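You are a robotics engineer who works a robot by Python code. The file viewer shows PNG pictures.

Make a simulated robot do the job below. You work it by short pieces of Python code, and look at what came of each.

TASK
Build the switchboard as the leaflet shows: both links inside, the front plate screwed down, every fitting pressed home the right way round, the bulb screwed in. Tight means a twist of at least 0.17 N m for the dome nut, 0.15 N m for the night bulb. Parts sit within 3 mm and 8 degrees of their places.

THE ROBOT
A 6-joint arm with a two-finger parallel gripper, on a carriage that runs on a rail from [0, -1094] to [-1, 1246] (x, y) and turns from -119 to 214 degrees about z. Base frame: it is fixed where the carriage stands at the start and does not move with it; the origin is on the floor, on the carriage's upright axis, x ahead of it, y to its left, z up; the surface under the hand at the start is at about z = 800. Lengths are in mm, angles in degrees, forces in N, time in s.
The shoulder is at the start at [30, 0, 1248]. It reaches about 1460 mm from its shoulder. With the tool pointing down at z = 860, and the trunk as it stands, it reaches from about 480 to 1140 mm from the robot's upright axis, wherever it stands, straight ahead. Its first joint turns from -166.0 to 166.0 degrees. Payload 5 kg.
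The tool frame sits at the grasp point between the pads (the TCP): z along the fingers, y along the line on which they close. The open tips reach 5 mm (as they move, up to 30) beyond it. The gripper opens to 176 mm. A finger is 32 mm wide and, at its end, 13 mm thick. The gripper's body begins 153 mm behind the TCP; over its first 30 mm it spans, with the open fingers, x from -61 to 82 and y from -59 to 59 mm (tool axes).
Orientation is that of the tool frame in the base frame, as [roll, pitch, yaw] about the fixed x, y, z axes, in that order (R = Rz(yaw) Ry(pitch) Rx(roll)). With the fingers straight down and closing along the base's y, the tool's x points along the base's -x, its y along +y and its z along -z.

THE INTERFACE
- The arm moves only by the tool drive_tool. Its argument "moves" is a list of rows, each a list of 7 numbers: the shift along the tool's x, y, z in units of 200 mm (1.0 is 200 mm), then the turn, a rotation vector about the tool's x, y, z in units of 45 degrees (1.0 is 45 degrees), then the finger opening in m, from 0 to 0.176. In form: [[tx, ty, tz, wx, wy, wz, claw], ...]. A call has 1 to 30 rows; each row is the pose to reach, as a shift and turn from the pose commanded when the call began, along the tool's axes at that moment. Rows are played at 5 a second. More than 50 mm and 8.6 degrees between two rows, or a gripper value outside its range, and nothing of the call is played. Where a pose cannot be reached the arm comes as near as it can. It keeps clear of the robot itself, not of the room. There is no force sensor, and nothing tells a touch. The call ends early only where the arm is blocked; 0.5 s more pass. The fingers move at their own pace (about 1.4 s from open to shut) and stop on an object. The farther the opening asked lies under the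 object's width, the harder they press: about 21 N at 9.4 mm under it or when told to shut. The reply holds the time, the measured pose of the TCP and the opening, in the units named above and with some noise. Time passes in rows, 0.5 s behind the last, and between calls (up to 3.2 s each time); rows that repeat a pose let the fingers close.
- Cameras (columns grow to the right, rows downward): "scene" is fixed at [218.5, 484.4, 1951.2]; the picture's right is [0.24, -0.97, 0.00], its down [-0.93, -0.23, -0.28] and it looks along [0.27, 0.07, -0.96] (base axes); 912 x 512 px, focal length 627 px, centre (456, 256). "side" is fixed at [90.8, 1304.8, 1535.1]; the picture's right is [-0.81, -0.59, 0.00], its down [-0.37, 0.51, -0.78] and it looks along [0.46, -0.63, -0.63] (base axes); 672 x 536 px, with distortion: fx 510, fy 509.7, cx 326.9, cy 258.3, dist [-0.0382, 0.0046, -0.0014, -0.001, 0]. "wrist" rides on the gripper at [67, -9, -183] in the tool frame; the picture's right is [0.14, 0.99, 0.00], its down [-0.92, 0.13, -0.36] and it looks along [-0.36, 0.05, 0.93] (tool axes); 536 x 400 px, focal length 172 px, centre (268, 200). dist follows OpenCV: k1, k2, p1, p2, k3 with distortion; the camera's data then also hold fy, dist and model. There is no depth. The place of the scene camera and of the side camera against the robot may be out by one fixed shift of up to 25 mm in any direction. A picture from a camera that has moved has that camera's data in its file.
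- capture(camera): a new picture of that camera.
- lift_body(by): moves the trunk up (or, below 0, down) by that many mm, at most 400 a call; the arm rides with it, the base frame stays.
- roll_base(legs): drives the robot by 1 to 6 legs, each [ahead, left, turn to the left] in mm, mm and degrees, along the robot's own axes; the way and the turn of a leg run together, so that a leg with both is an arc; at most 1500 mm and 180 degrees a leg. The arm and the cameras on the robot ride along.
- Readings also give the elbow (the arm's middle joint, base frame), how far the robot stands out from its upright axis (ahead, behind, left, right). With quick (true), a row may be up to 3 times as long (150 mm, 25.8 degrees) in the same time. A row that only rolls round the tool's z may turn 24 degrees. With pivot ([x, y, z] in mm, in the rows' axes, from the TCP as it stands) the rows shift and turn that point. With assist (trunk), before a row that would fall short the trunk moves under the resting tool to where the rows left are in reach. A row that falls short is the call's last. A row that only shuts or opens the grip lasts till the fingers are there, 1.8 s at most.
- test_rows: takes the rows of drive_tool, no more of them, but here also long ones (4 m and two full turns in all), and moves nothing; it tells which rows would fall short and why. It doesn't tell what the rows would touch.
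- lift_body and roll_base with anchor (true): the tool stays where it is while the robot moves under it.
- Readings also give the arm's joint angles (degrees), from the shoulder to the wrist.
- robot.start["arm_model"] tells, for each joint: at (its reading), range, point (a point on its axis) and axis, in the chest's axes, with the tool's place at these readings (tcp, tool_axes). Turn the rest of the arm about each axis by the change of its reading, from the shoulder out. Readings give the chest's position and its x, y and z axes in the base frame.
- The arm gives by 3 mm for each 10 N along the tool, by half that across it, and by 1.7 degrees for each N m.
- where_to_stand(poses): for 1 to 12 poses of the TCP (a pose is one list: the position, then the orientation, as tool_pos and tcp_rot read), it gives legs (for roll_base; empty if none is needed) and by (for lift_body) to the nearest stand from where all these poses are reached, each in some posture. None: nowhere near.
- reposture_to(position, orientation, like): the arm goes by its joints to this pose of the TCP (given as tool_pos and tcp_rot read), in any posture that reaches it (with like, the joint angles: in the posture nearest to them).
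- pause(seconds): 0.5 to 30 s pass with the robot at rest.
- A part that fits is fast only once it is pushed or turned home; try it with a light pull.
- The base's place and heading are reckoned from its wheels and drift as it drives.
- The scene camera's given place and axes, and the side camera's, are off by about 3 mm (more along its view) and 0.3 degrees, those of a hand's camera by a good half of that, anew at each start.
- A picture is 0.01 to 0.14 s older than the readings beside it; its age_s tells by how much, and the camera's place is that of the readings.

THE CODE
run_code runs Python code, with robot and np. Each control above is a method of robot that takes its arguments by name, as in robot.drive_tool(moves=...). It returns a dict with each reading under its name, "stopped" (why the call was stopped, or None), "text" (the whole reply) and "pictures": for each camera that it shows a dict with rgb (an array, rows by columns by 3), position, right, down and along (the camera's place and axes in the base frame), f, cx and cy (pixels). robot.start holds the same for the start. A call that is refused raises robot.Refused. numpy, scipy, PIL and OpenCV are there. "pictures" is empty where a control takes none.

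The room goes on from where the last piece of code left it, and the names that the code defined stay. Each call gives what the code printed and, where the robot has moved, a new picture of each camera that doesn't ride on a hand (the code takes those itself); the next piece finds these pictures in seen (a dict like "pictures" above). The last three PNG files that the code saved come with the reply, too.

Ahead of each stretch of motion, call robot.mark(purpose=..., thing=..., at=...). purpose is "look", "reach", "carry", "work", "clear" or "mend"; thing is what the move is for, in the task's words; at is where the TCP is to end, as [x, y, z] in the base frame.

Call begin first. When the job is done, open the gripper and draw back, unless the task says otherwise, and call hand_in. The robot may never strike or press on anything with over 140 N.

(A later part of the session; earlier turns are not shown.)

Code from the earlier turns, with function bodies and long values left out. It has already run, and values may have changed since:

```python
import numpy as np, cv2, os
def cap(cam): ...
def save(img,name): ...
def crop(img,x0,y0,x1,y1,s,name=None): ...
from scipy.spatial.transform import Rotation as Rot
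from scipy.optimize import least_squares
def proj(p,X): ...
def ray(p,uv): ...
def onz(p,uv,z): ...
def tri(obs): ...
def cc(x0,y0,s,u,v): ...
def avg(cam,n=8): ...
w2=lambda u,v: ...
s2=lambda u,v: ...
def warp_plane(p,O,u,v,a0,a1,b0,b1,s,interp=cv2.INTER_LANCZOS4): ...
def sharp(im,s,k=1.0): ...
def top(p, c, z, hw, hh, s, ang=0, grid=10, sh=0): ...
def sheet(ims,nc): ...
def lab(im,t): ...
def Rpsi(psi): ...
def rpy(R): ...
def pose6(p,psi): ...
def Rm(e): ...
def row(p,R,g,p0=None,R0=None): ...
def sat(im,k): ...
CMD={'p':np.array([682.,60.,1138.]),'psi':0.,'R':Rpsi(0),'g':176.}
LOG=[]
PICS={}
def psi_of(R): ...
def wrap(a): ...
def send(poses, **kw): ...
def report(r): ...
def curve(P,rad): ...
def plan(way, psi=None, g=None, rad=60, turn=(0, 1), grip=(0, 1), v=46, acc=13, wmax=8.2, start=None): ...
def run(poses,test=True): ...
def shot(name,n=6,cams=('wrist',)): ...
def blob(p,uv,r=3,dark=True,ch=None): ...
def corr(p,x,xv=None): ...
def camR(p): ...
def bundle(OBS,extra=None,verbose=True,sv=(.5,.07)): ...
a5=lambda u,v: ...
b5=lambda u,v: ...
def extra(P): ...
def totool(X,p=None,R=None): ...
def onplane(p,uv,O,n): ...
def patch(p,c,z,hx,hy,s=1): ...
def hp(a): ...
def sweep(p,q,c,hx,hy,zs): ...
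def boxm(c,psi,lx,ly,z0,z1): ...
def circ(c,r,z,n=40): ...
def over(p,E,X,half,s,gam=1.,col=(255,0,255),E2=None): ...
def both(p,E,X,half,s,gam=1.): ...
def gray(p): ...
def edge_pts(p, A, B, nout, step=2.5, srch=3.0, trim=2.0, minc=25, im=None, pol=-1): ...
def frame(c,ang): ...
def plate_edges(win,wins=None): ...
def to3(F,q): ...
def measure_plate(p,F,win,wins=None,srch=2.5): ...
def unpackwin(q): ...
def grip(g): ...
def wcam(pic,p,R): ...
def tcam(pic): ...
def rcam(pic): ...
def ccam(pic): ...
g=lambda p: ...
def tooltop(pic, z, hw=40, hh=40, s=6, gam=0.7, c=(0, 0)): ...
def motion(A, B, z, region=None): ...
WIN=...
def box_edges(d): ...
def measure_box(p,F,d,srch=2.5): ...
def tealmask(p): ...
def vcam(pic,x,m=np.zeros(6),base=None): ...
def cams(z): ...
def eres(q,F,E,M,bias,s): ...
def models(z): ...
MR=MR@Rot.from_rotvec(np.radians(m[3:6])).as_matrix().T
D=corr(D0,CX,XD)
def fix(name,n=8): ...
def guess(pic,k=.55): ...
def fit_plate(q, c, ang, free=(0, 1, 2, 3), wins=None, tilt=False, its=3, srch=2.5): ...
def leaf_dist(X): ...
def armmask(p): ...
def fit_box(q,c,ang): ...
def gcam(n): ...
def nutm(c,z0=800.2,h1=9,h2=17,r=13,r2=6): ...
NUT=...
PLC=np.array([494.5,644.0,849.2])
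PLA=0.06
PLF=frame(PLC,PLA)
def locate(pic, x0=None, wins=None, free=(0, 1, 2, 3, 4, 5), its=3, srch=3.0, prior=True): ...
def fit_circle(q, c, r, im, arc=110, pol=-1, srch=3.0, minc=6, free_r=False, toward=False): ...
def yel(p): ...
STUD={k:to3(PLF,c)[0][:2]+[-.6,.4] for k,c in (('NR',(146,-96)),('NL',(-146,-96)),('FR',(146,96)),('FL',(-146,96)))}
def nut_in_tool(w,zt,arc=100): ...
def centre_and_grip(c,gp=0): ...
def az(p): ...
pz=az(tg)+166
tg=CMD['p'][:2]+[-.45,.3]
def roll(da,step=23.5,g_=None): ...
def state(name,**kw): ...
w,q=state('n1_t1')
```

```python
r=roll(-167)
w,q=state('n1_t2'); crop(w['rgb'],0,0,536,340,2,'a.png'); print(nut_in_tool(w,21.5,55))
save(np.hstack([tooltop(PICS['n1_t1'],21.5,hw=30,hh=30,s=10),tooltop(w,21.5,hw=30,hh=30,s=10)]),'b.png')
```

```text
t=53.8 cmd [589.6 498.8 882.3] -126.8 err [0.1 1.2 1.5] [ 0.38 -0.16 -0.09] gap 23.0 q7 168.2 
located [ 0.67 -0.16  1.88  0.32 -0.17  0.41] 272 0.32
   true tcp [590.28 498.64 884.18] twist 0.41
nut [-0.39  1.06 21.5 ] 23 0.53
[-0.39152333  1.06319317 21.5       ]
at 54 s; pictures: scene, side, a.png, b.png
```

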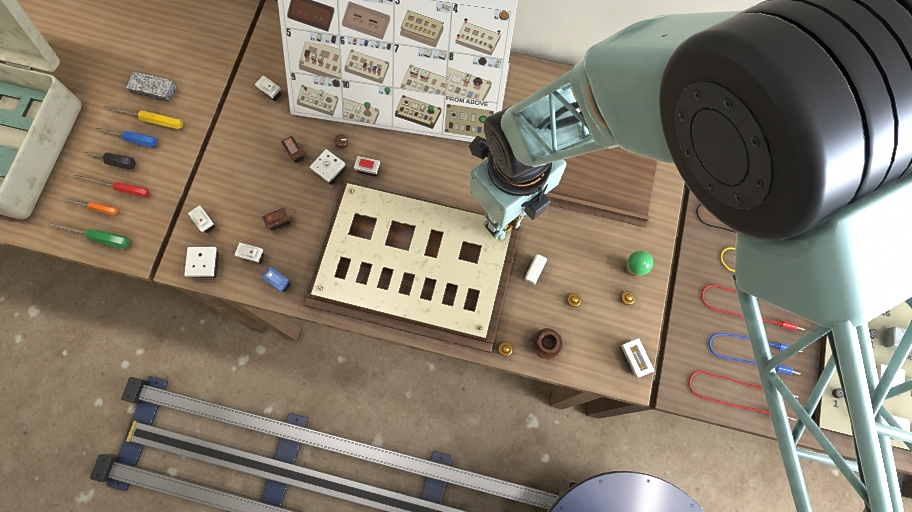

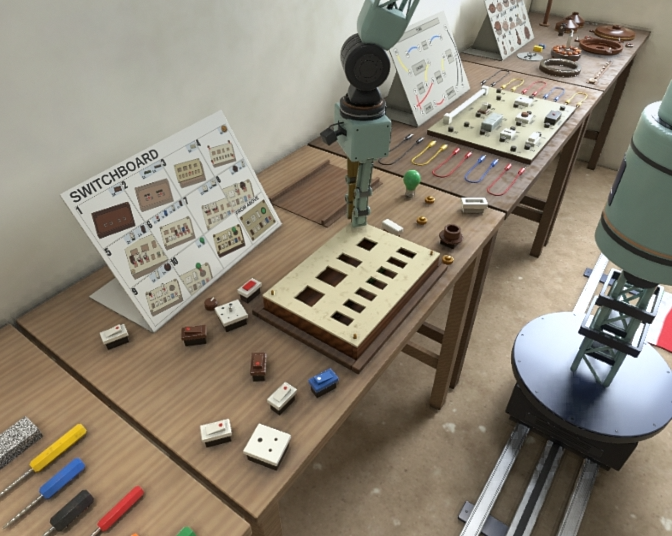

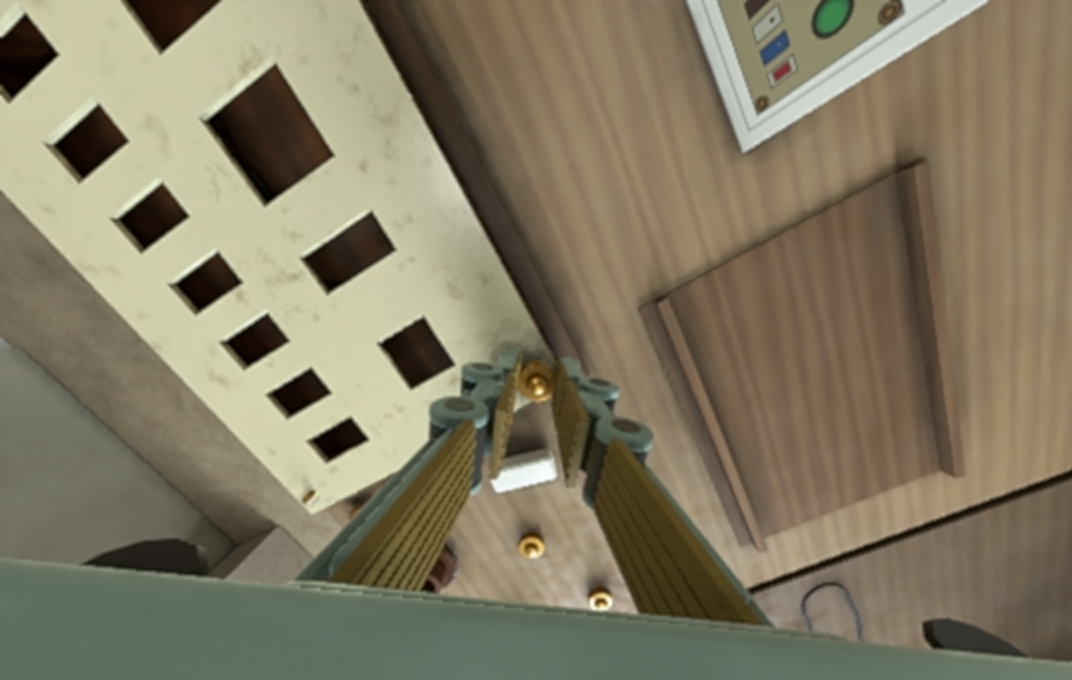

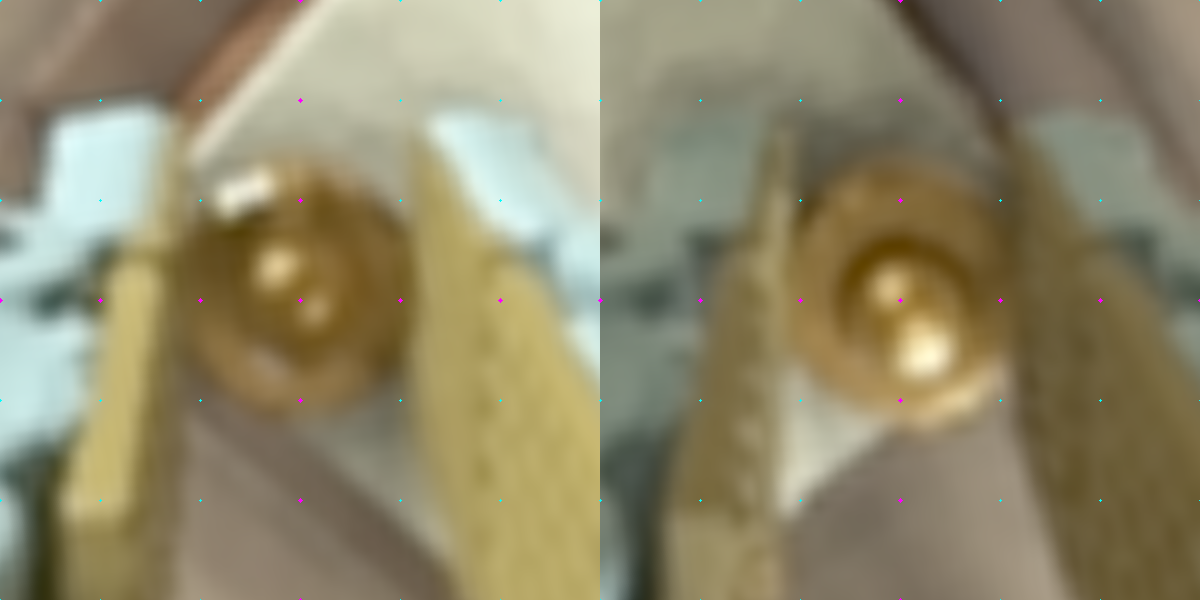

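```python
grip(31)
w,q=state('n1_o'); print(motion(PICS['n1_t2'],w,835))
r=roll(+200)
w,q=state('n1_o2'); cn=nut_in_tool(w,q['tp'][2]-862.3)
grip(0)
w,q=state('n1_c2'); print(motion(PICS['n1_o2'],w,835))
save(np.hstack([tooltop(PICS[k],21.5,hw=25,hh=25,s=10) for k in('n1_o','n1_o2','n1_c2')]),'b.png')
```

```text
t=54.5 cmd [589.6 498.8 882.3] -126.8 err [-0.5  1.2  1.1] [-0.22  0.04 -0.19] gap 30.5 q7 168.9 
located [-0.3  -0.61 -0.1  -0.34  0.26  0.12] 269 0.34
   true tcp [589.3  498.19 882.2 ] twist 0.12
(array([-0.91, -0.27, -2.06, -0.71,  0.44, -0.28]), 119, np.float64(1.44))
t=57.3 cmd [589.6 498.8 882.3] 73.2 err [-0.2  0.9 -1.3] [0.22 0.04 0.51] gap 30.5 q7 -32.4 
located [-0.01 -0.39 -1.15  0.02  0.03  0.06] 101 0.25
   true tcp [589.6  498.41 881.15] twist 0.06
nut [-0.7  -0.66 18.85] 41 0.25
t=58.0 cmd [589.6 498.8 882.3] 73.2 err [-0.2 -0.9  0.7] [ 0.12  0.07 -0.09] gap 24.6 q7 -31.8 
located [ 0.73 -0.42  0.   -0.06  0.02  0.12] 103 0.22
   true tcp [590.33 498.38 882.3 ] twist 0.12
(array([ 0.33, -0.1 ,  0.88, -0.01, -0.02, -0.03]), 85, np.float64(1.01))
at 58 s; pictures: scene, side, b.png
```

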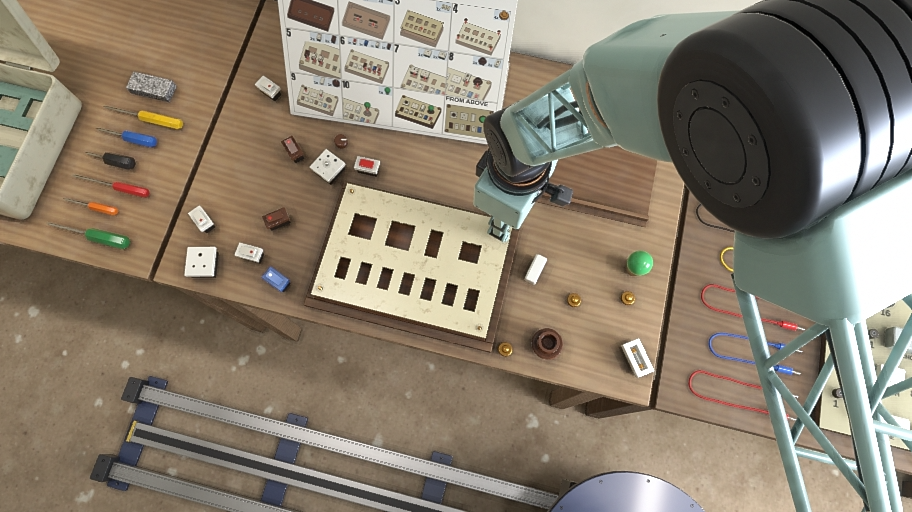

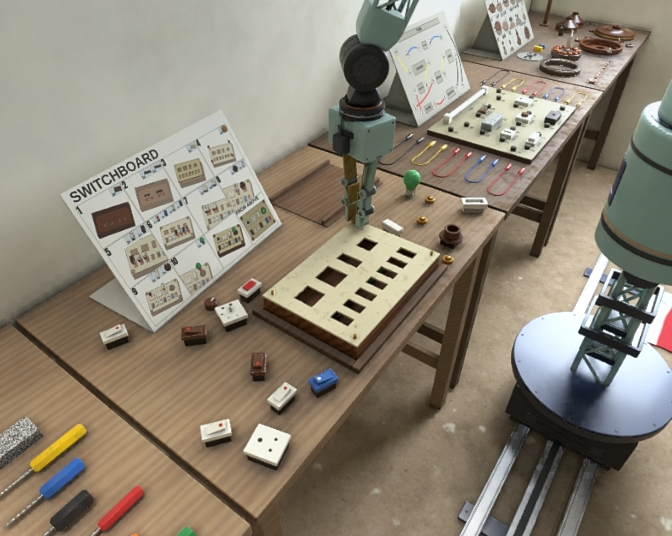

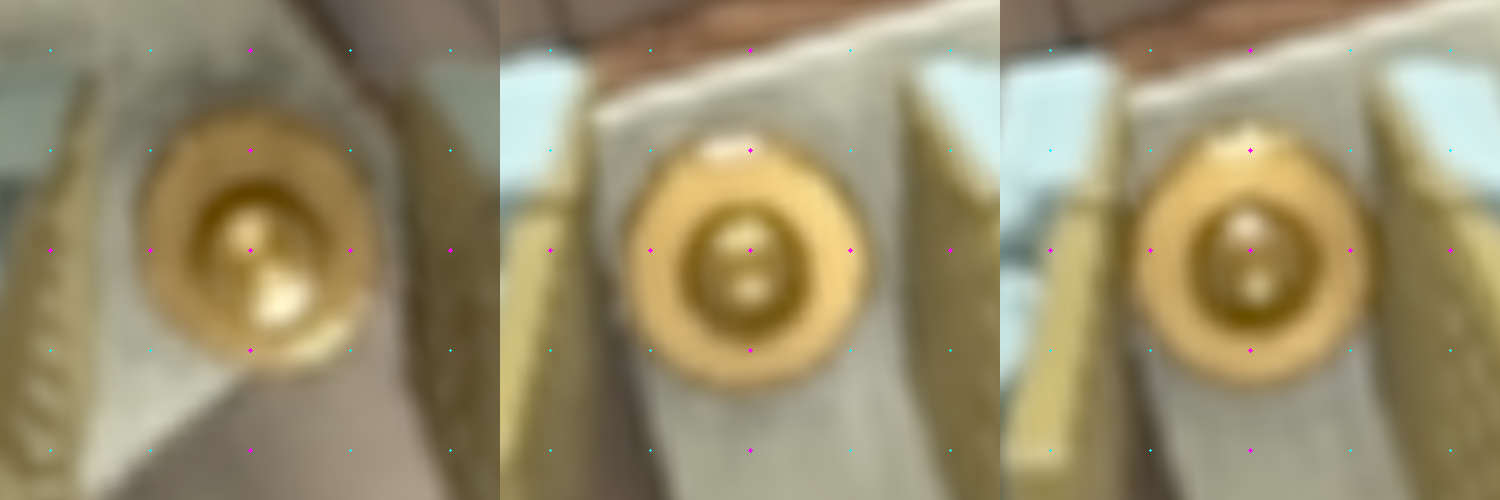

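```python
r=roll(-80); w,q=state('n1_t3')
r=roll(-60); w,q=state('n1_t4')
save(np.hstack([tooltop(PICS[k],21.5,hw=25,hh=25,s=10) for k in('n1_c2','n1_t3','n1_t4')]),'b.png')
```

```text
t=59.5 cmd [589.6 498.8 882.3] -6.8 err [-0.8  1.  -0.3] [-0.14 -0.29 -0.19] gap 24.6 q7 49.3 
located [ 0.43 -0.04  0.6  -0.3  -0.16  0.01] 317 0.35
   true tcp [590.03 498.76 882.9 ] twist 0.01
t=60.6 cmd [589.6 498.8 882.3] -66.8 err [-0.8  1.1  0.1] [ 0.13 -0.05 -0.29] gap 24.6 q7 108.8 
located [ 0.62  0.21  0.22 -0.    0.03  0.71] 246 0.26
   true tcp [590.22 499.01 882.52] twist 0.71
at 61 s; pictures: scene, side, b.png
```

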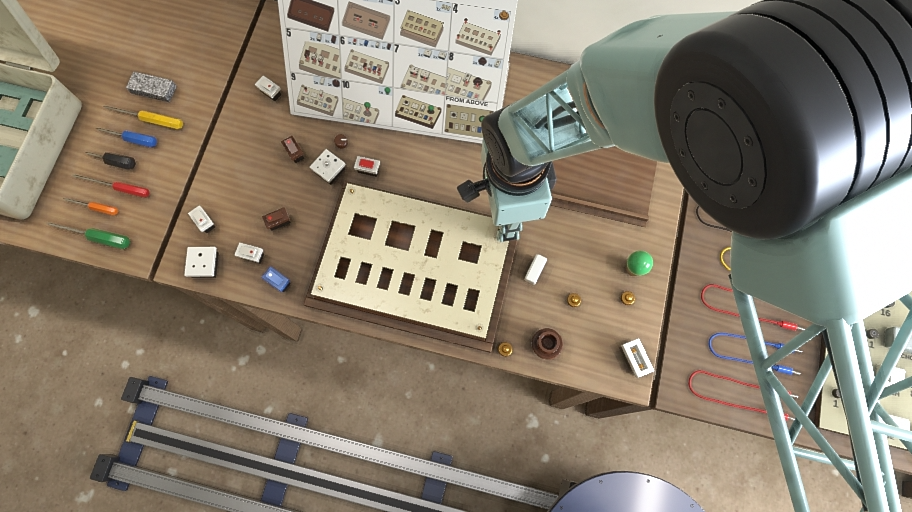

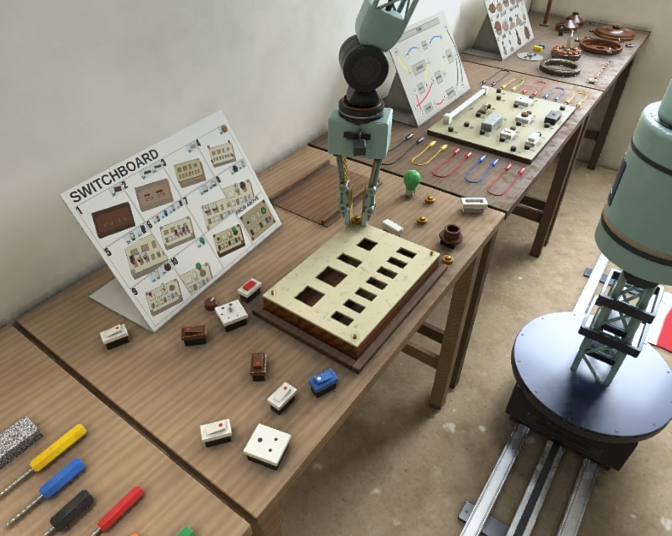

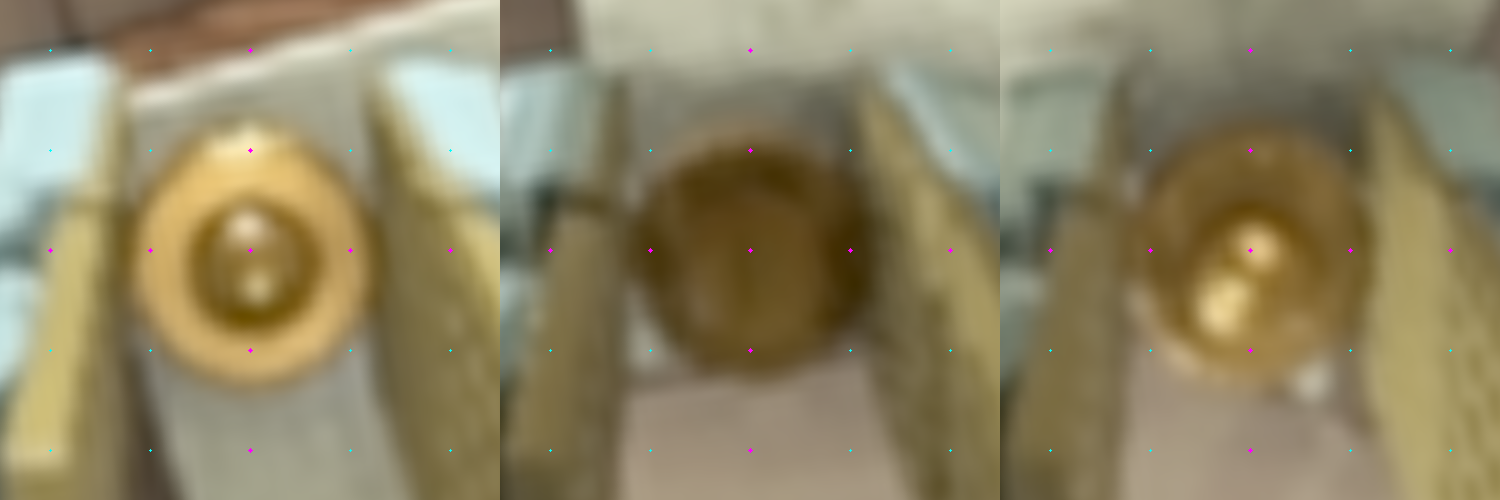

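```python
def plate_now(wins=None):
    out=[]
    for c in('scene','side'):
        p=fix(c,6); p['mask']=armmask(p); xx,Fq,n_,e_=fit_plate(p,PLC,PLA,free=(0,1,3),wins=wins); print(c,xx[:4].round(2),n_,round(e_,2)); out.append(xx)
    return out
plate_now()
for k in ('n1_p','n1_d','n1_d2','n1_t1','n1_t2','n1_o','n1_o2','n1_c2','n1_t3','n1_t4'):
    p=PICS[k]; rd=p['read']; j=rd['joint angles']
    Rc=camR({a:p[a] for a in('right','down','along')}); Rt=(MR.T@Rc).T
    print(k,'img',p['x'][3:].round(2),'cam',np.degrees(Rot.from_matrix(Rt@p['cmd']['R'].T).as_rotvec()).round(2),'read',np.degrees(Rot.from_matrix(Rm(rd['tcp_rot'])@p['cmd']['R'].T).as_rotvec()).round(2),'joints',round(wrap(-(j[0]+j[6])-p['cmd']['psi']),2),j)
```

```text
scene [494.16 644.29 849.2    0.  ] 237 0.38
side [493.93 644.57 849.2   -0.03] 173 0.41
n1_p img [ 0.23 -0.22  0.11] cam [ 0.52 -0.39 -0.1 ] read [ 0.31 -0.18  0.01] joints 0.11 [-41.6, 48.8, 0.0, 107.6, 0.1, 23.3, -164.7]
n1_d img [ 0.22 -0.34  0.12] cam [ 0.59 -0.35 -0.01] read [ 0.36 -0.27 -0.09] joints 0.11 [-41.7, 49.5, 0.0, 107.6, 0.2, 22.5, -164.6]
n1_d2 img [ 0.23 -0.33  0.09] cam [ 0.51 -0.41 -0.01] read [ 0.27 -0.32 -0.09] joints -0.09 [-41.7, 49.6, 0.0, 107.5, 0.0, 22.5, -164.4]
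n1_t1 img [-0.   -0.24  0.3 ] cam [-0.06 -0.01 -0.14] read [ 0.28 -0.02 -0.09] joints 0.11 [-41.6, 49.7, 0.0, 107.4, 0.3, 22.7, 1.3]
n1_t2 img [ 0.32 -0.17  0.41] cam [ 0.69 -0.3  -0.12] read [ 0.38 -0.16 -0.09] joints 0.21 [-41.6, 49.7, 0.0, 107.6, 0.4, 22.2, 168.2]
n1_o img [-0.34  0.26  0.12] cam [ 0.02  0.09 -0.06] read [-0.22  0.04 -0.19] joints -0.29 [-41.8, 50.0, 0.0, 107.1, -0.2, 23.2, 168.9]
n1_o2 img [0.02 0.03 0.06] cam [-0.16  0.01  0.49] read [0.22 0.04 0.51] joints 0.81 [-41.6, 50.0, 0.0, 107.4, 0.5, 22.6, -32.4]
n1_c2 img [-0.06  0.02  0.12] cam [-0.22 -0.13 -0.19] read [ 0.12  0.07 -0.09] joints 0.21 [-41.6, 49.9, 0.0, 107.4, 0.3, 22.6, -31.8]
n1_t3 img [-0.3  -0.16  0.01] cam [-0.19  0.1  -0.26] read [-0.14 -0.29 -0.19] joints -0.59 [-41.9, 49.9, 0.0, 107.4, -0.4, 22.6, 49.3]
n1_t4 img [-0.    0.03  0.71] cam [ 0.27  0.24 -0.16] read [ 0.13 -0.05 -0.29] joints -0.19 [-41.8, 50.0, 0.0, 107.3, 0.1, 22.7, 108.8]
at 61 s; pictures: none, as the robot has not moved
```

```python
w,q=state('n1_t4b'); print(motion(PICS['n1_t4'],w,835))
for i in range(4):
    p=cap('wrist'); p['cmd']=dict(CMD); p['read']=LOG[-1][1]; p['cam']='wrist'; p['rgb']=p['rgb'].astype(float); print(p['age_s'],p['position'],motion(w,p,835)[0])
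E=[to3(PLF,[a,b]) for a,b,n in plate_edges(WIN)]
im=np.clip(cv2.resize(w['rgb'],None,fx=3,fy=3,interpolation=cv2.INTER_CUBIC),0,255).astype(np.uint8)
for e in E:
    X=e[0]+np.linspace(0,1,30)[:,None]*(e[1]-e[0]); X=X[(X-q['position'])@q['along']>30]
    if len(X)>1: cv2.polylines(im,[((proj(q,X)*3-.5)*16).round().astype(np.int32)],False,(255,0,255),1,cv2.LINE_AA,4)
save(im[:1000],'a.png')
```

```text
located [ 0.62  0.21  0.23 -0.01  0.03  0.71] 246 0.26
   true tcp [590.23 499.01 882.53] twist 0.71
(array([ 0.01,  0.01,  0.03, -0.01,  0.  ,  0.  ]), 188, np.float64(0.19))
0.098 [ 554.2  557.3 1065.3] [-0.26 -0.2  -0.34  0.1  -0.06 -0.01]
0.098 [ 554.2  557.3 1065.3] [-0.19 -0.13 -0.29  0.08 -0.04 -0.01]
0.098 [ 554.2  557.3 1065.3] [ 0.04  0.03  0.07 -0.02  0.01  0.  ]
0.098 [ 554.2  557.3 1065.3] [-0.06 -0.04 -0.1   0.02 -0.01 -0.  ]
at 61 s; pictures: a.png
```

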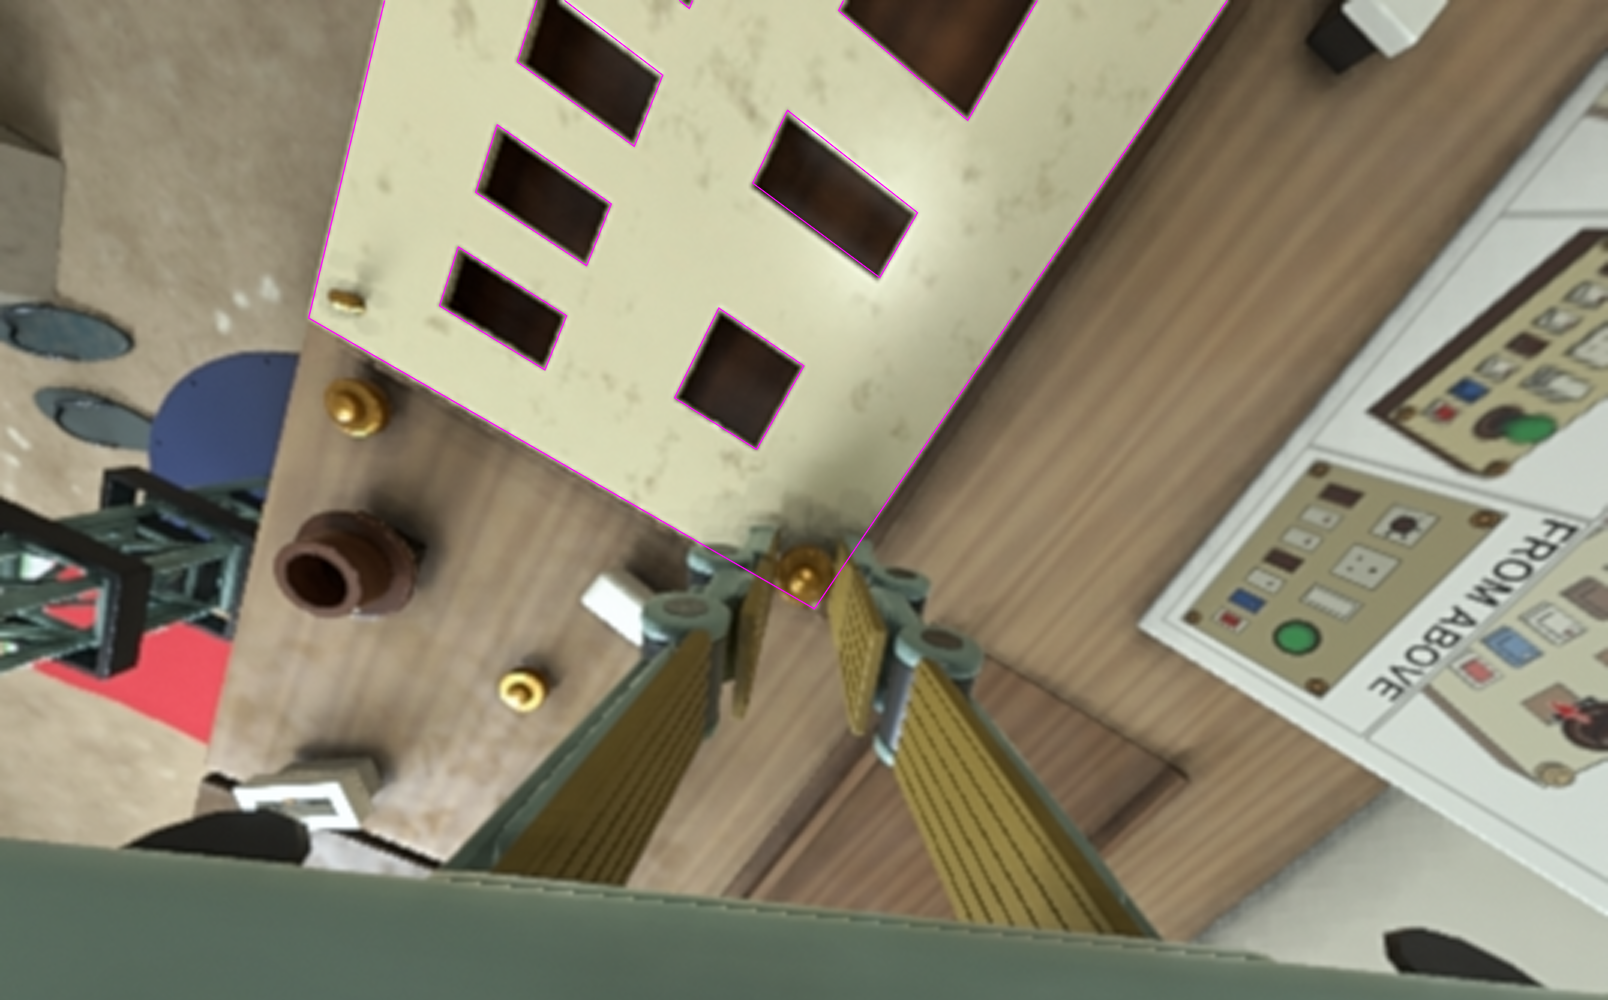

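```python
PLC=np.array([494.15,644.35,849.2]); PLA=0.0; PLF=frame(PLC,PLA)
r=roll(-16); w,q=state('n1_t5')
robot.mark(purpose='clear',thing='dome nut',at=list(CMD['p']))
grip(36); w,q=state('n1_r'); print(motion(PICS['n1_t5'],w,835))
d_=fix('side',10); save(np.hstack([both(d_,nutm(STUD['FR'],z0=852.5,h1=8.5,h2=16,r=12),[*STUD['FR'],856],12,16,.8),both(D,nutm(NUT['N1'],z0=803.5,h1=8.5,h2=16,r=12),[*NUT['N1'],807],12,16,.8)]),'a.png')
```

```text
t=61.4 cmd [589.6 498.8 882.3] -82.8 err [-0.6  0.9  0. ] [ 0.51 -0.04 -0.19] gap 24.6 q7 123.9 
located [ 0.24  0.55  0.25 -0.1  -0.03 -0.09] 256 0.31
   true tcp [589.84 499.35 882.55] twist -0.09
t=62.1 cmd [589.6 498.8 882.3] -82.8 err [ 0.9  0.6 -0.8] [0.1  0.01 0.21] gap 35.9 q7 124.3 
located [ 0.6  -0.88  0.27  0.01 -0.02  0.28] 260 0.29
   true tcp [590.21 497.92 882.57] twist 0.28
(array([ 0.42, -1.58,  0.01,  0.15,  0.04,  0.37]), 194, np.float64(1.18))
at 62 s; pictures: scene, side, a.png
```

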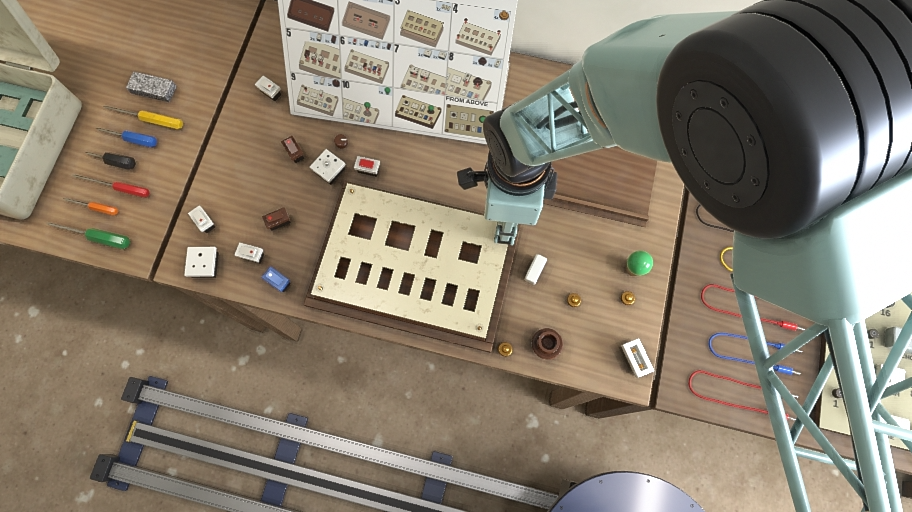

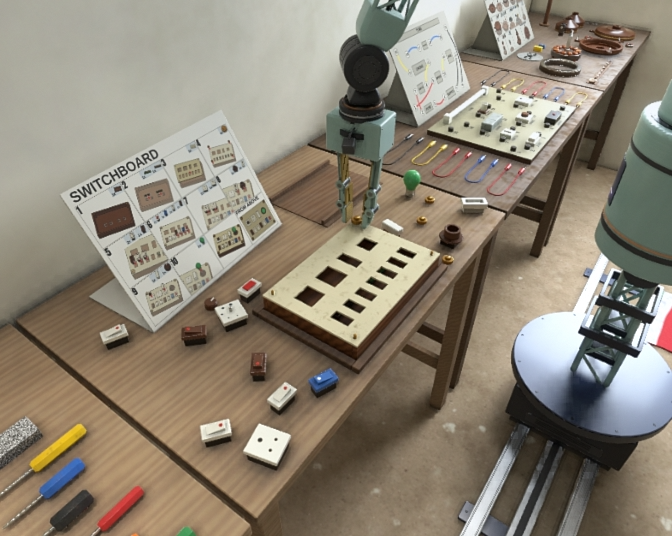

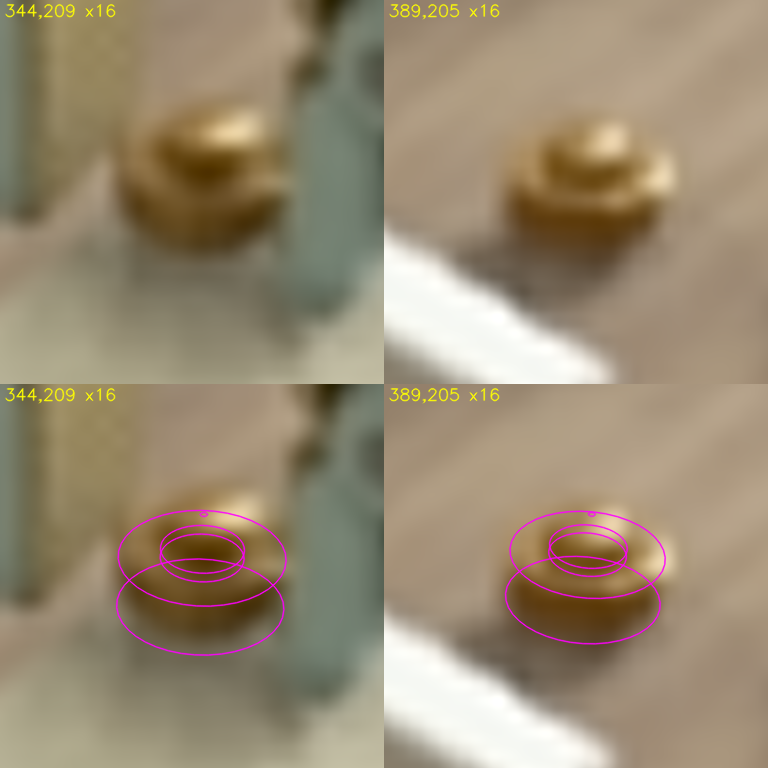

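```python
d_before=d_
robot.mark(purpose='work',thing='dome nut',at=[*tg,882])
r=roll(+100)
tg=CMD['p'][:2]+[-.2,.2]; pz=CMD['psi']
r=send([(np.r_[tg,884.],pz,36),(np.r_[tg,884.],pz,0)])
r=send([(np.r_[tg,880.8],pz,0)])
w,q=state('n1_c3')
r=roll(-50); w,q=state('n1_t6')
r=roll(-50); w,q=state('n1_t7')
```

```text
t=63.8 cmd [589.6 498.8 882.3] 17.2 err [ 0.8  0.9 -0.7] [0.19 0.06 0.41] gap 35.9 q7 23.5 
t=64.4 cmd [589.4 499.  884. ] 17.2 err [-0.5 -1.2 -1.1] [0.19 0.06 0.21] gap 24.8 q7 23.8 
t=64.8 cmd [589.4 499.  880.8] 17.2 err [-0.5 -1.2  2.1] [0.19 0.06 0.21] gap 24.8 q7 23.7 
located [ 1.03  0.03  3.17 -0.04  0.02  0.31] 278 0.23
   true tcp [590.43 499.03 883.97] twist 0.31
t=65.9 cmd [589.4 499.  880.8] -32.8 err [ 0.1 -0.2  2.1] [0.38 0.59 0.21] gap 24.8 q7 73.0 
located [ 0.79 -0.22  3.29  0.21 -0.12  0.51] 217 0.38
   true tcp [590.2  498.78 884.09] twist 0.51
t=66.9 cmd [589.4 499.  880.8] -82.8 err [ 0.7 -0.6  1.3] [ 0.35 -0.36  0.21] gap 24.8 q7 124.1 
located [ 0.54 -0.38  1.94 -0.02  0.06  0.63] 260 0.32
   true tcp [589.94 498.62 882.74] twist 0.63
at 67 s; pictures: scene, side
```

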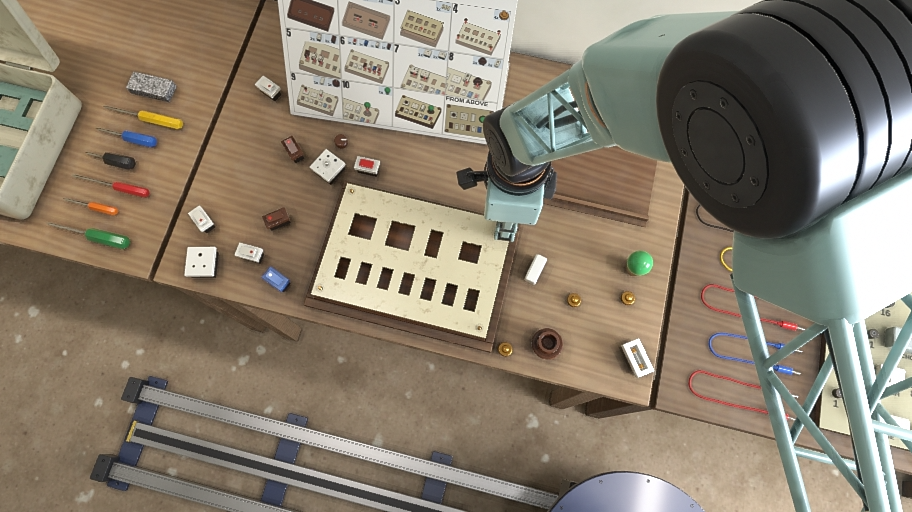

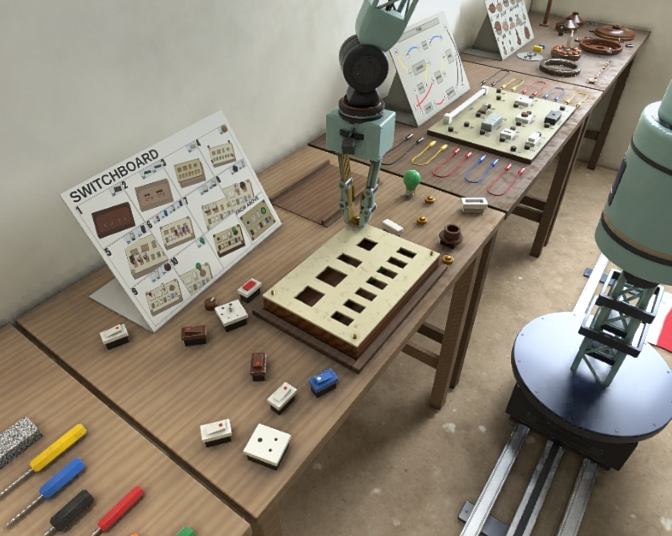

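```python
r=roll(-42); w,q=state('n1_t8')
names=['pl_s','n1_p','n1_t1','n1_t2','n1_o2','n1_t3','n1_t4','n1_t5','n1_c3','n1_t6','n1_t7','n1_t8']; V=[PICS[n] for n in names]; nv=6*len(V)
WK=list(WIN); W_0=np.array([WIN[k] for k in WK],float)
def unpack(q):
    a=W_0.copy(); a[:7,1]+=q[0]; a[:7,2]+=q[1]; a[:7,3]+=q[2]; a[7:,1]+=q[3]; a[7:,[0,2,3]]+=q[4:16].reshape(4,3); return dict(zip(WK,a.tolist()))
z=np.r_[np.concatenate([p['x'] for p in V]),np.zeros(16),.42,0]
z0=z.copy()
for it in range(2):
    wn=unpack(z[nv:]); M=[measure_plate(vcam(p,z[6*i:6*i+6]),PLF,wn,srch=1.6) for i,p in enumerate(V)]
    def f(z):
        EP=plate_edges(unpack(z[nv:])); r=[(z[:nv]-z0[:nv])/np.tile([2,2,2,.3,.3,.5],len(V)),z[nv:nv+16]/.5]
        for i,p in enumerate(V):
            q=vcam(p,z[6*i:6*i+6]); q['f']=172.5+z[-1]; r.append(eres(q,PLF,EP,M[i],z[-2],.2))
        return np.concatenate(r)
    s=least_squares(f,z,loss='cauchy'); z=s.x
print({k:np.round(v,2).tolist() for k,v in unpack(z[nv:]).items()},z[-2:].round(3),np.median(np.abs(s.fun)))
for i,n in enumerate(names): print(n,round(V[i]['cmd']['psi']),(V[i]['cmd']['p']+z[6*i:6*i+3]).round(2),z[6*i+3:6*i+6].round(2),V[i]['read']['tool_pos'][2])
```

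```text
t=67.8 cmd [589.4 499.  880.8] -124.8 err [ 0.7 -0.6  1. ] [ 0.08 -0.06  0.21] gap 24.8 q7 166.6 
located [ 0.24 -0.27  1.07  0.25 -0.26  0.98] 265 0.31
   true tcp [589.64 498.73 881.87] twist 0.98
{'s1': [-120.0, -50.19, 21.23, 40.52], 's2': [-80.0, -50.19, 21.23, 40.52], 's3': [-40.0, -50.19, 21.23, 40.52], 's4': [0.0, -50.19, 21.23, 40.52], 's5': [40.0, -50.19, 21.23, 40.52], 's6': [80.0, -50.19, 21.23, 40.52], 's7': [120.0, -50.19, 21.23, 40.52], 'reg': [-108.18, 34.97, 44.52, 44.04], 'soc': [-36.0, 34.97, 46.09, 50.41], 'fus': [27.44, 34.97, 25.27, 52.45], 'hol': [96.02, 34.97, 36.27, 36.37]} [0.377 0.586] 0.300467173896804
pl_s 0 [522.29 642.9  869.12] [-0.2  -0.13  0.06] 869.4
n1_p 206 [589.61 498.14 896.81] [ 0.28 -0.19  0.02] 897.1
n1_t1 40 [589.8  498.72 885.98] [ 0.14 -0.22  0.16] 886.0
n1_t2 -127 [589.47 498.67 884.92] [ 0.41 -0.28  0.25] 883.8
n1_o2 73 [588.95 498.37 881.86] [0.03 0.01 0.  ] 881.0
n1_t3 -7 [588.98 498.83 883.32] [-0.25 -0.18 -0.11] 882.0
n1_t4 -67 [589.31 499.33 883.15] [-0.12 -0.05  0.58] 882.4
n1_t5 -83 [589.44 499.26 883.04] [-0.09 -0.07 -0.2 ] 882.3
n1_c3 17 [589.78 498.79 883.99] [ 0.11 -0.02  0.22] 882.9
n1_t6 -33 [589.83 498.45 883.88] [0.4  0.11 0.42] 882.9
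n1_t7 -83 [589.59 498.55 883.15] [-0.    0.05  0.53] 882.1
n1_t8 -125 [589.29 498.53 882.37] [ 0.34 -0.32  0.87] 881.8
at 68 s; pictures: scene, side
```

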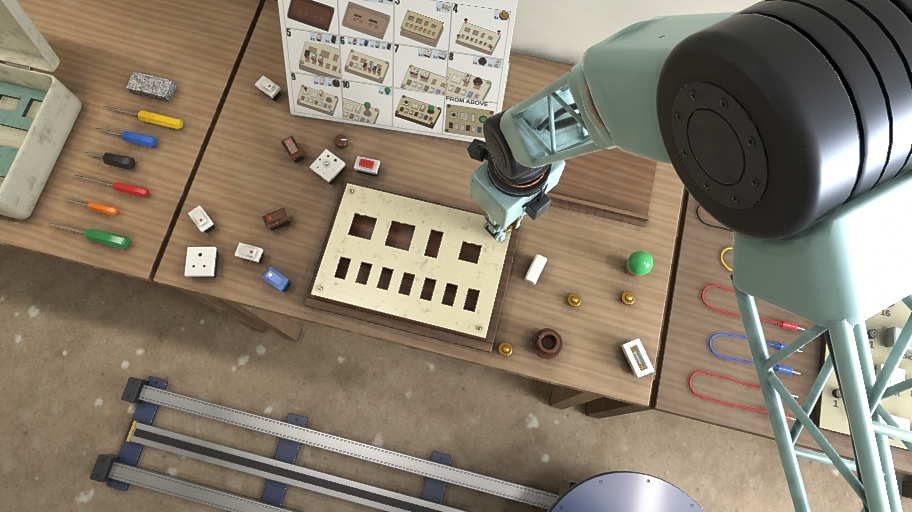

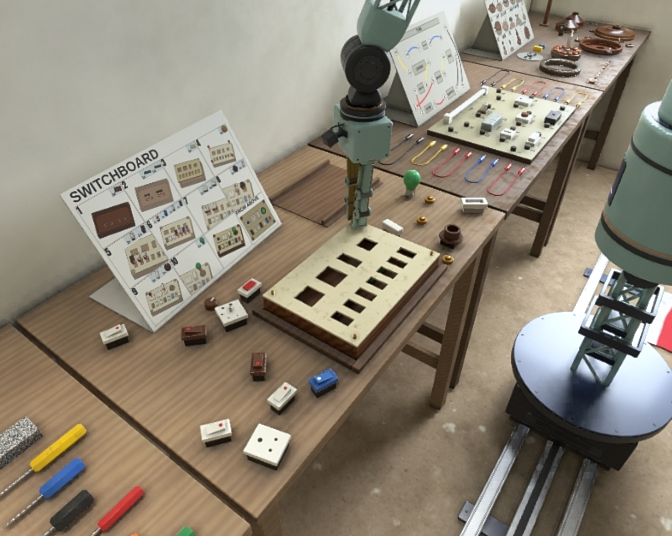

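```python
WIN={**{'s%d'%(i+1):[-120+40*i,-50.1,21.2,40.6] for i in range(7)},'reg':[-108.1,35,44.5,44.3],'soc':[-36.0,35,46.1,50.4],'fus':[27.4,35,25.0,52.4],'hol':[96.0,35,36.3,36.4]}
def row2(p,ps,g_):
    t=CMD['R'].T@(np.asarray(p,float)-CMD['p'])/200
    return [float(v) for v in t]+[0.,0.,float(-(ps-CMD['psi'])/45),float(g_)/1000]
def send(poses,**kw):
    r=robot.drive_tool(moves=[row2(*x_) for x_ in poses],**kw)
    p,ps,g_=poses[-1]; CMD.update(p=np.array(p,float),psi=float(ps),R=Rpsi(ps),g=float(g_))
    return report(r)
def run(poses,test=True):
    r=None
    for i in range(0,len(poses),30):
        ch=poses[i:i+30]
        if test:
            t=robot.test_rows(moves=[row2(*x_) for x_ in ch])
            if t.get('would fall short'): print(t['text']); raise Exception('reach')
        r=send(ch)
        if r['stopped']: raise Exception('stopped')
    return r
def locate(pic,x0=None,wins=None,its=3,srch=3.,quiet=False):
    if 'mask' not in pic: pic['mask']=tealmask(pic)
    gray(pic); x0=guess(pic) if x0 is None else np.array(x0,float); x=x0.copy(); EP=plate_edges(WIN,wins)
    for it in range(its):
        M=measure_plate(vcam(pic,x),PLF,WIN,wins,srch=srch if it==0 else 1.6)
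        s=least_squares(lambda y: np.r_[eres(vcam(pic,y),PLF,EP,M,.38,.3),(y-x0)/[2,2,2,.15,.15,.4]],x,loss='cauchy'); x=s.x
    pic['x']=x; q=vcam(pic,x); q['n']=len(s.fun)-6; q['e']=np.median(np.abs(s.fun[:-6])); q['x']=x
    if not quiet: print('located',x.round(2),q['n'],round(q['e'],2))
    return q
robot.mark(purpose='clear',thing='dome nut',at=list(CMD['p']))
grip(36)
tg=NUT['N2']; p0=CMD['p']
robot.mark(purpose='reach',thing='dome nut',at=[*tg,833.5])
ps=plan([[p0[0],p0[1],918],[*tg,905],[*tg,833.5]],psi=25,rad=[25,45],turn=(.03,.9),wmax=8.4); print(len(ps))
r=run(ps)
w=shot('n2_g',6); c=nut_in_tool(w,21.5); save(tooltop(w,21.5,hw=30,hh=30,s=10),'b.png')
d_=fix('side',16); 
save(np.hstack([over(x_,[],[*STUD['FR'],856],12,16,.8) for x_ in (d_before,d_)]),'a.png')
```

```text
t=68.4 cmd [589.4 499.  880.8] -124.8 err [-0.2 -1.2  0.2] [0.11 0.16 0.01] gap 35.5 q7 165.7 
22
t=73.2 cmd [498.7 342.1 833.5] 25.0 err [-0.7  2.5  1.5] [-0.17  0.14 -0.2 ] gap 35.5 q7 13.5 
nut [-0.46 -0.37 21.5 ] 41 0.14
at 73 s; pictures: scene, side, b.png, a.png
```

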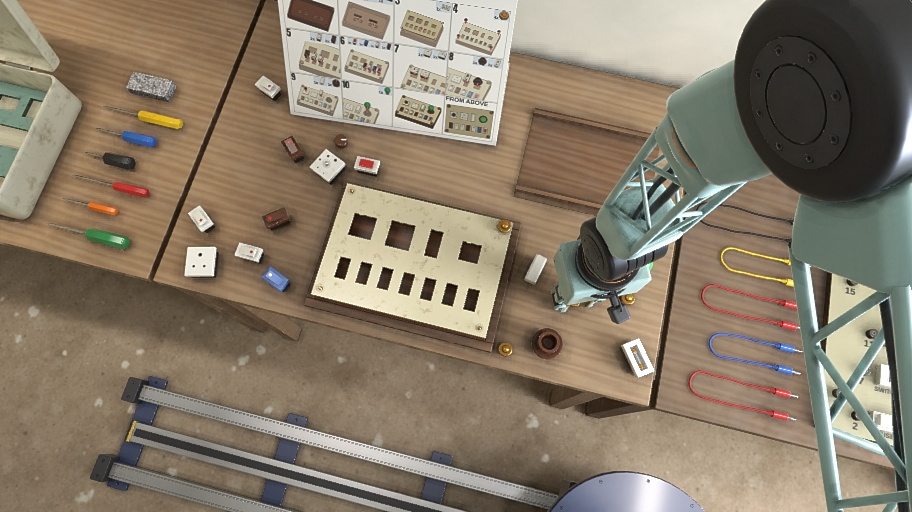

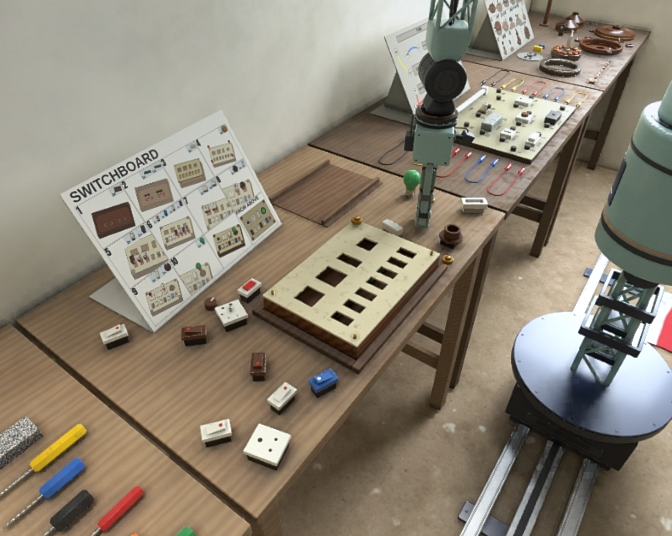

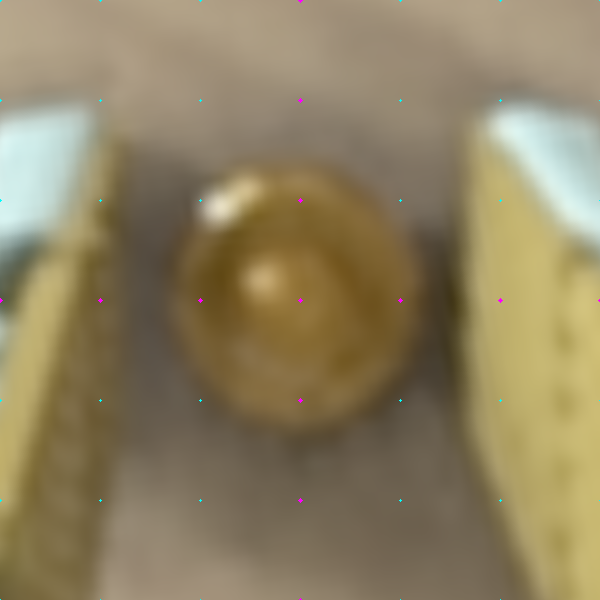

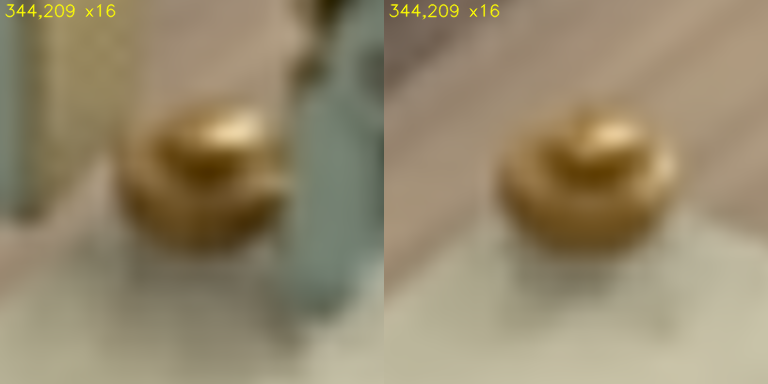

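```python
def take(c,gp=0,tol=.8):
    if np.hypot(c[0],c[1]*.5)>tol: return centre_and_grip(c,gp)
    return grip(gp)
def studs(): return {k:to3(PLF,c)[0][:2]+[-.5,.4] for k,c in (('NR',(146,-96)),('NL',(-146,-96)),('FR',(146,96)),('FL',(-146,96)))}
def carry_nut(k,name,via=None):
    global cn
    w=shot(name+'_c',4); cn=nut_in_tool(w,21.5,55)
    tg=studs()[k]; p0=CMD['p']; pz=az(tg)+167
    robot.mark(purpose='carry',thing='dome nut',at=[*tg,887])
    ps=plan([[p0[0],p0[1],915],[*tg,915],[*tg,895]],psi=pz,rad=[45,19],turn=(.02,.985),wmax=8.4); print(len(ps))
    run(ps)
    w=shot(name+'_p',6); q=locate(w)
    X=q['tp']+q['tR']@np.r_[cn[:2],33.5]; e=tg-X[:2]; print('nut bottom',X.round(2),'to go',e.round(2))
    crop(w['rgb'],0,0,536,340,2,'a.png'); return e,q
take(c)
e,q=carry_nut('NL','n2')
```

```text
t=73.9 cmd [498.7 342.1 833.5] 25.0 err [-1.1  1.1  0.7] [-0.17  0.14 -0.2 ] gap 23.1 q7 13.5 
nut [-0.42  0.32 21.5 ] 18 0.32
30
t=80.4 cmd [397.6 790.8 895. ] 230.3 err [-1.3 -1.1  0.7] [ 0.44 -0.1  -0.2 ] gap 23.1 q7 -165.3 
located [-1.75 -1.49 -0.81  0.47 -0.1  -0.02] 165 0.29
nut bottom [395.94 789.01 860.69] to go [1.71 1.74]
at 80 s; pictures: scene, side, a.png
```

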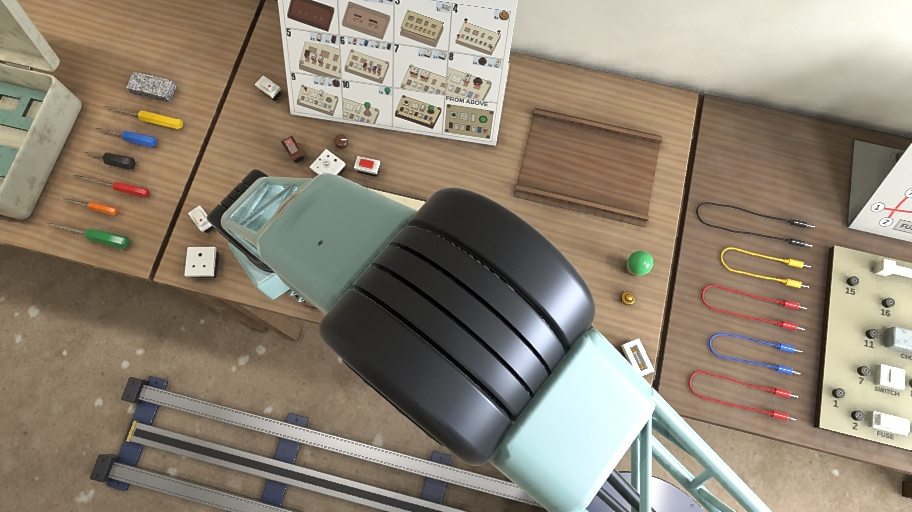

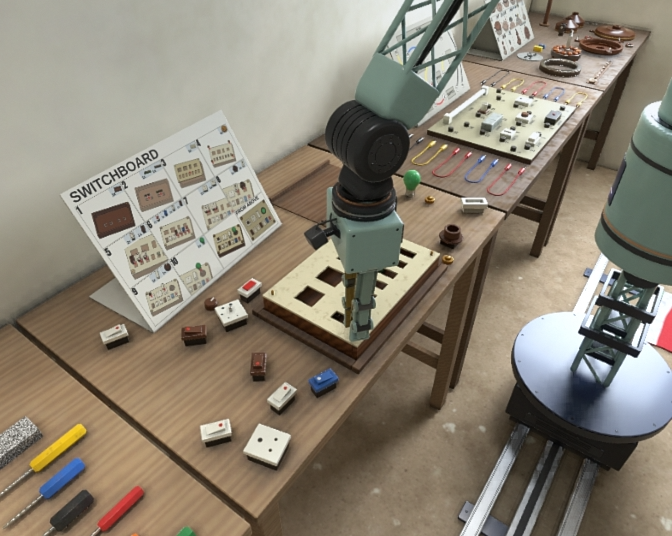

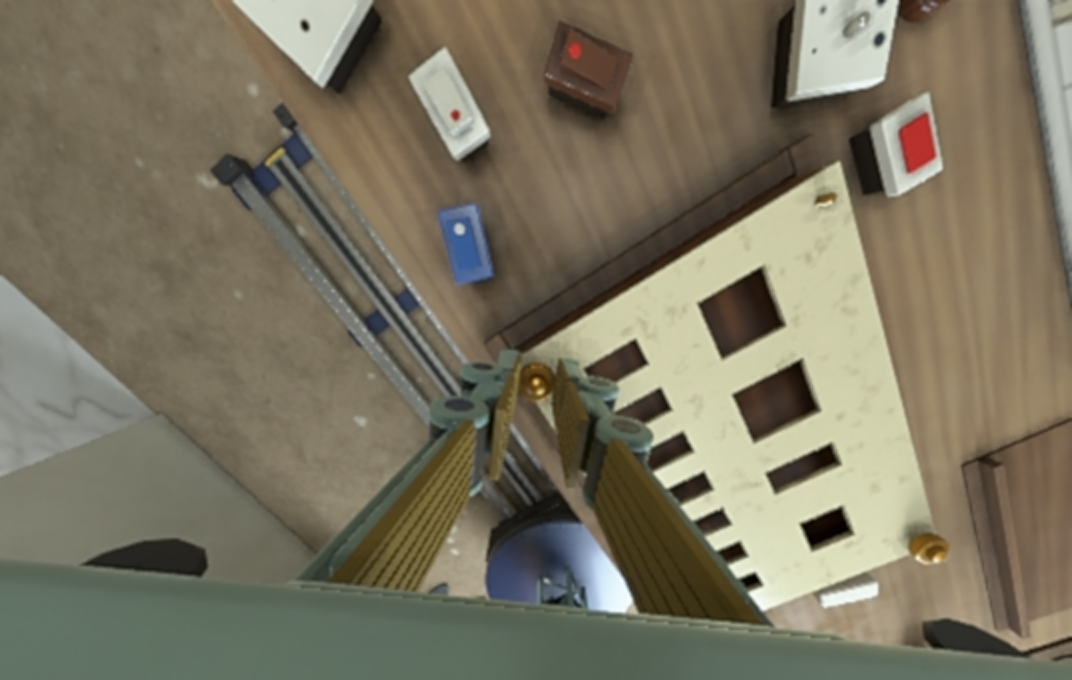

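```python
def set_nut(e,name,gain=.75):
    tg=CMD['p'][:2]+gain*e; pz=CMD['psi']
    run([(np.r_[tg,z_],pz,0) for z_ in (894,891.5,888.5,885.5,883)])
    w,q=state(name+'_d'); print('   vs stud',[(k,(q['tp'][:2]-v).round(2)) for k,v in studs().items() if np.linalg.norm(q['tp'][:2]-v)<30])
    save(tooltop(w,21.5,hw=25,hh=25,s=10),'b.png'); return w,q
w,q=set_nut(e,'n2')
```

```text
t=81.6 cmd [398.9 792.1 883. ] 230.3 err [ 1.  -0.6  4.8] [ 0.44 -0.1  -0.2 ] gap 23.1 q7 -165.4 
located [-1.06 -1.28  4.04  0.6  -0.07 -0.03] 167 0.26
   true tcp [397.88 790.77 887.04] twist -0.03
   vs stud [('NL', array([0.23, 0.02]))]
at 82 s; pictures: scene, side, b.png
```

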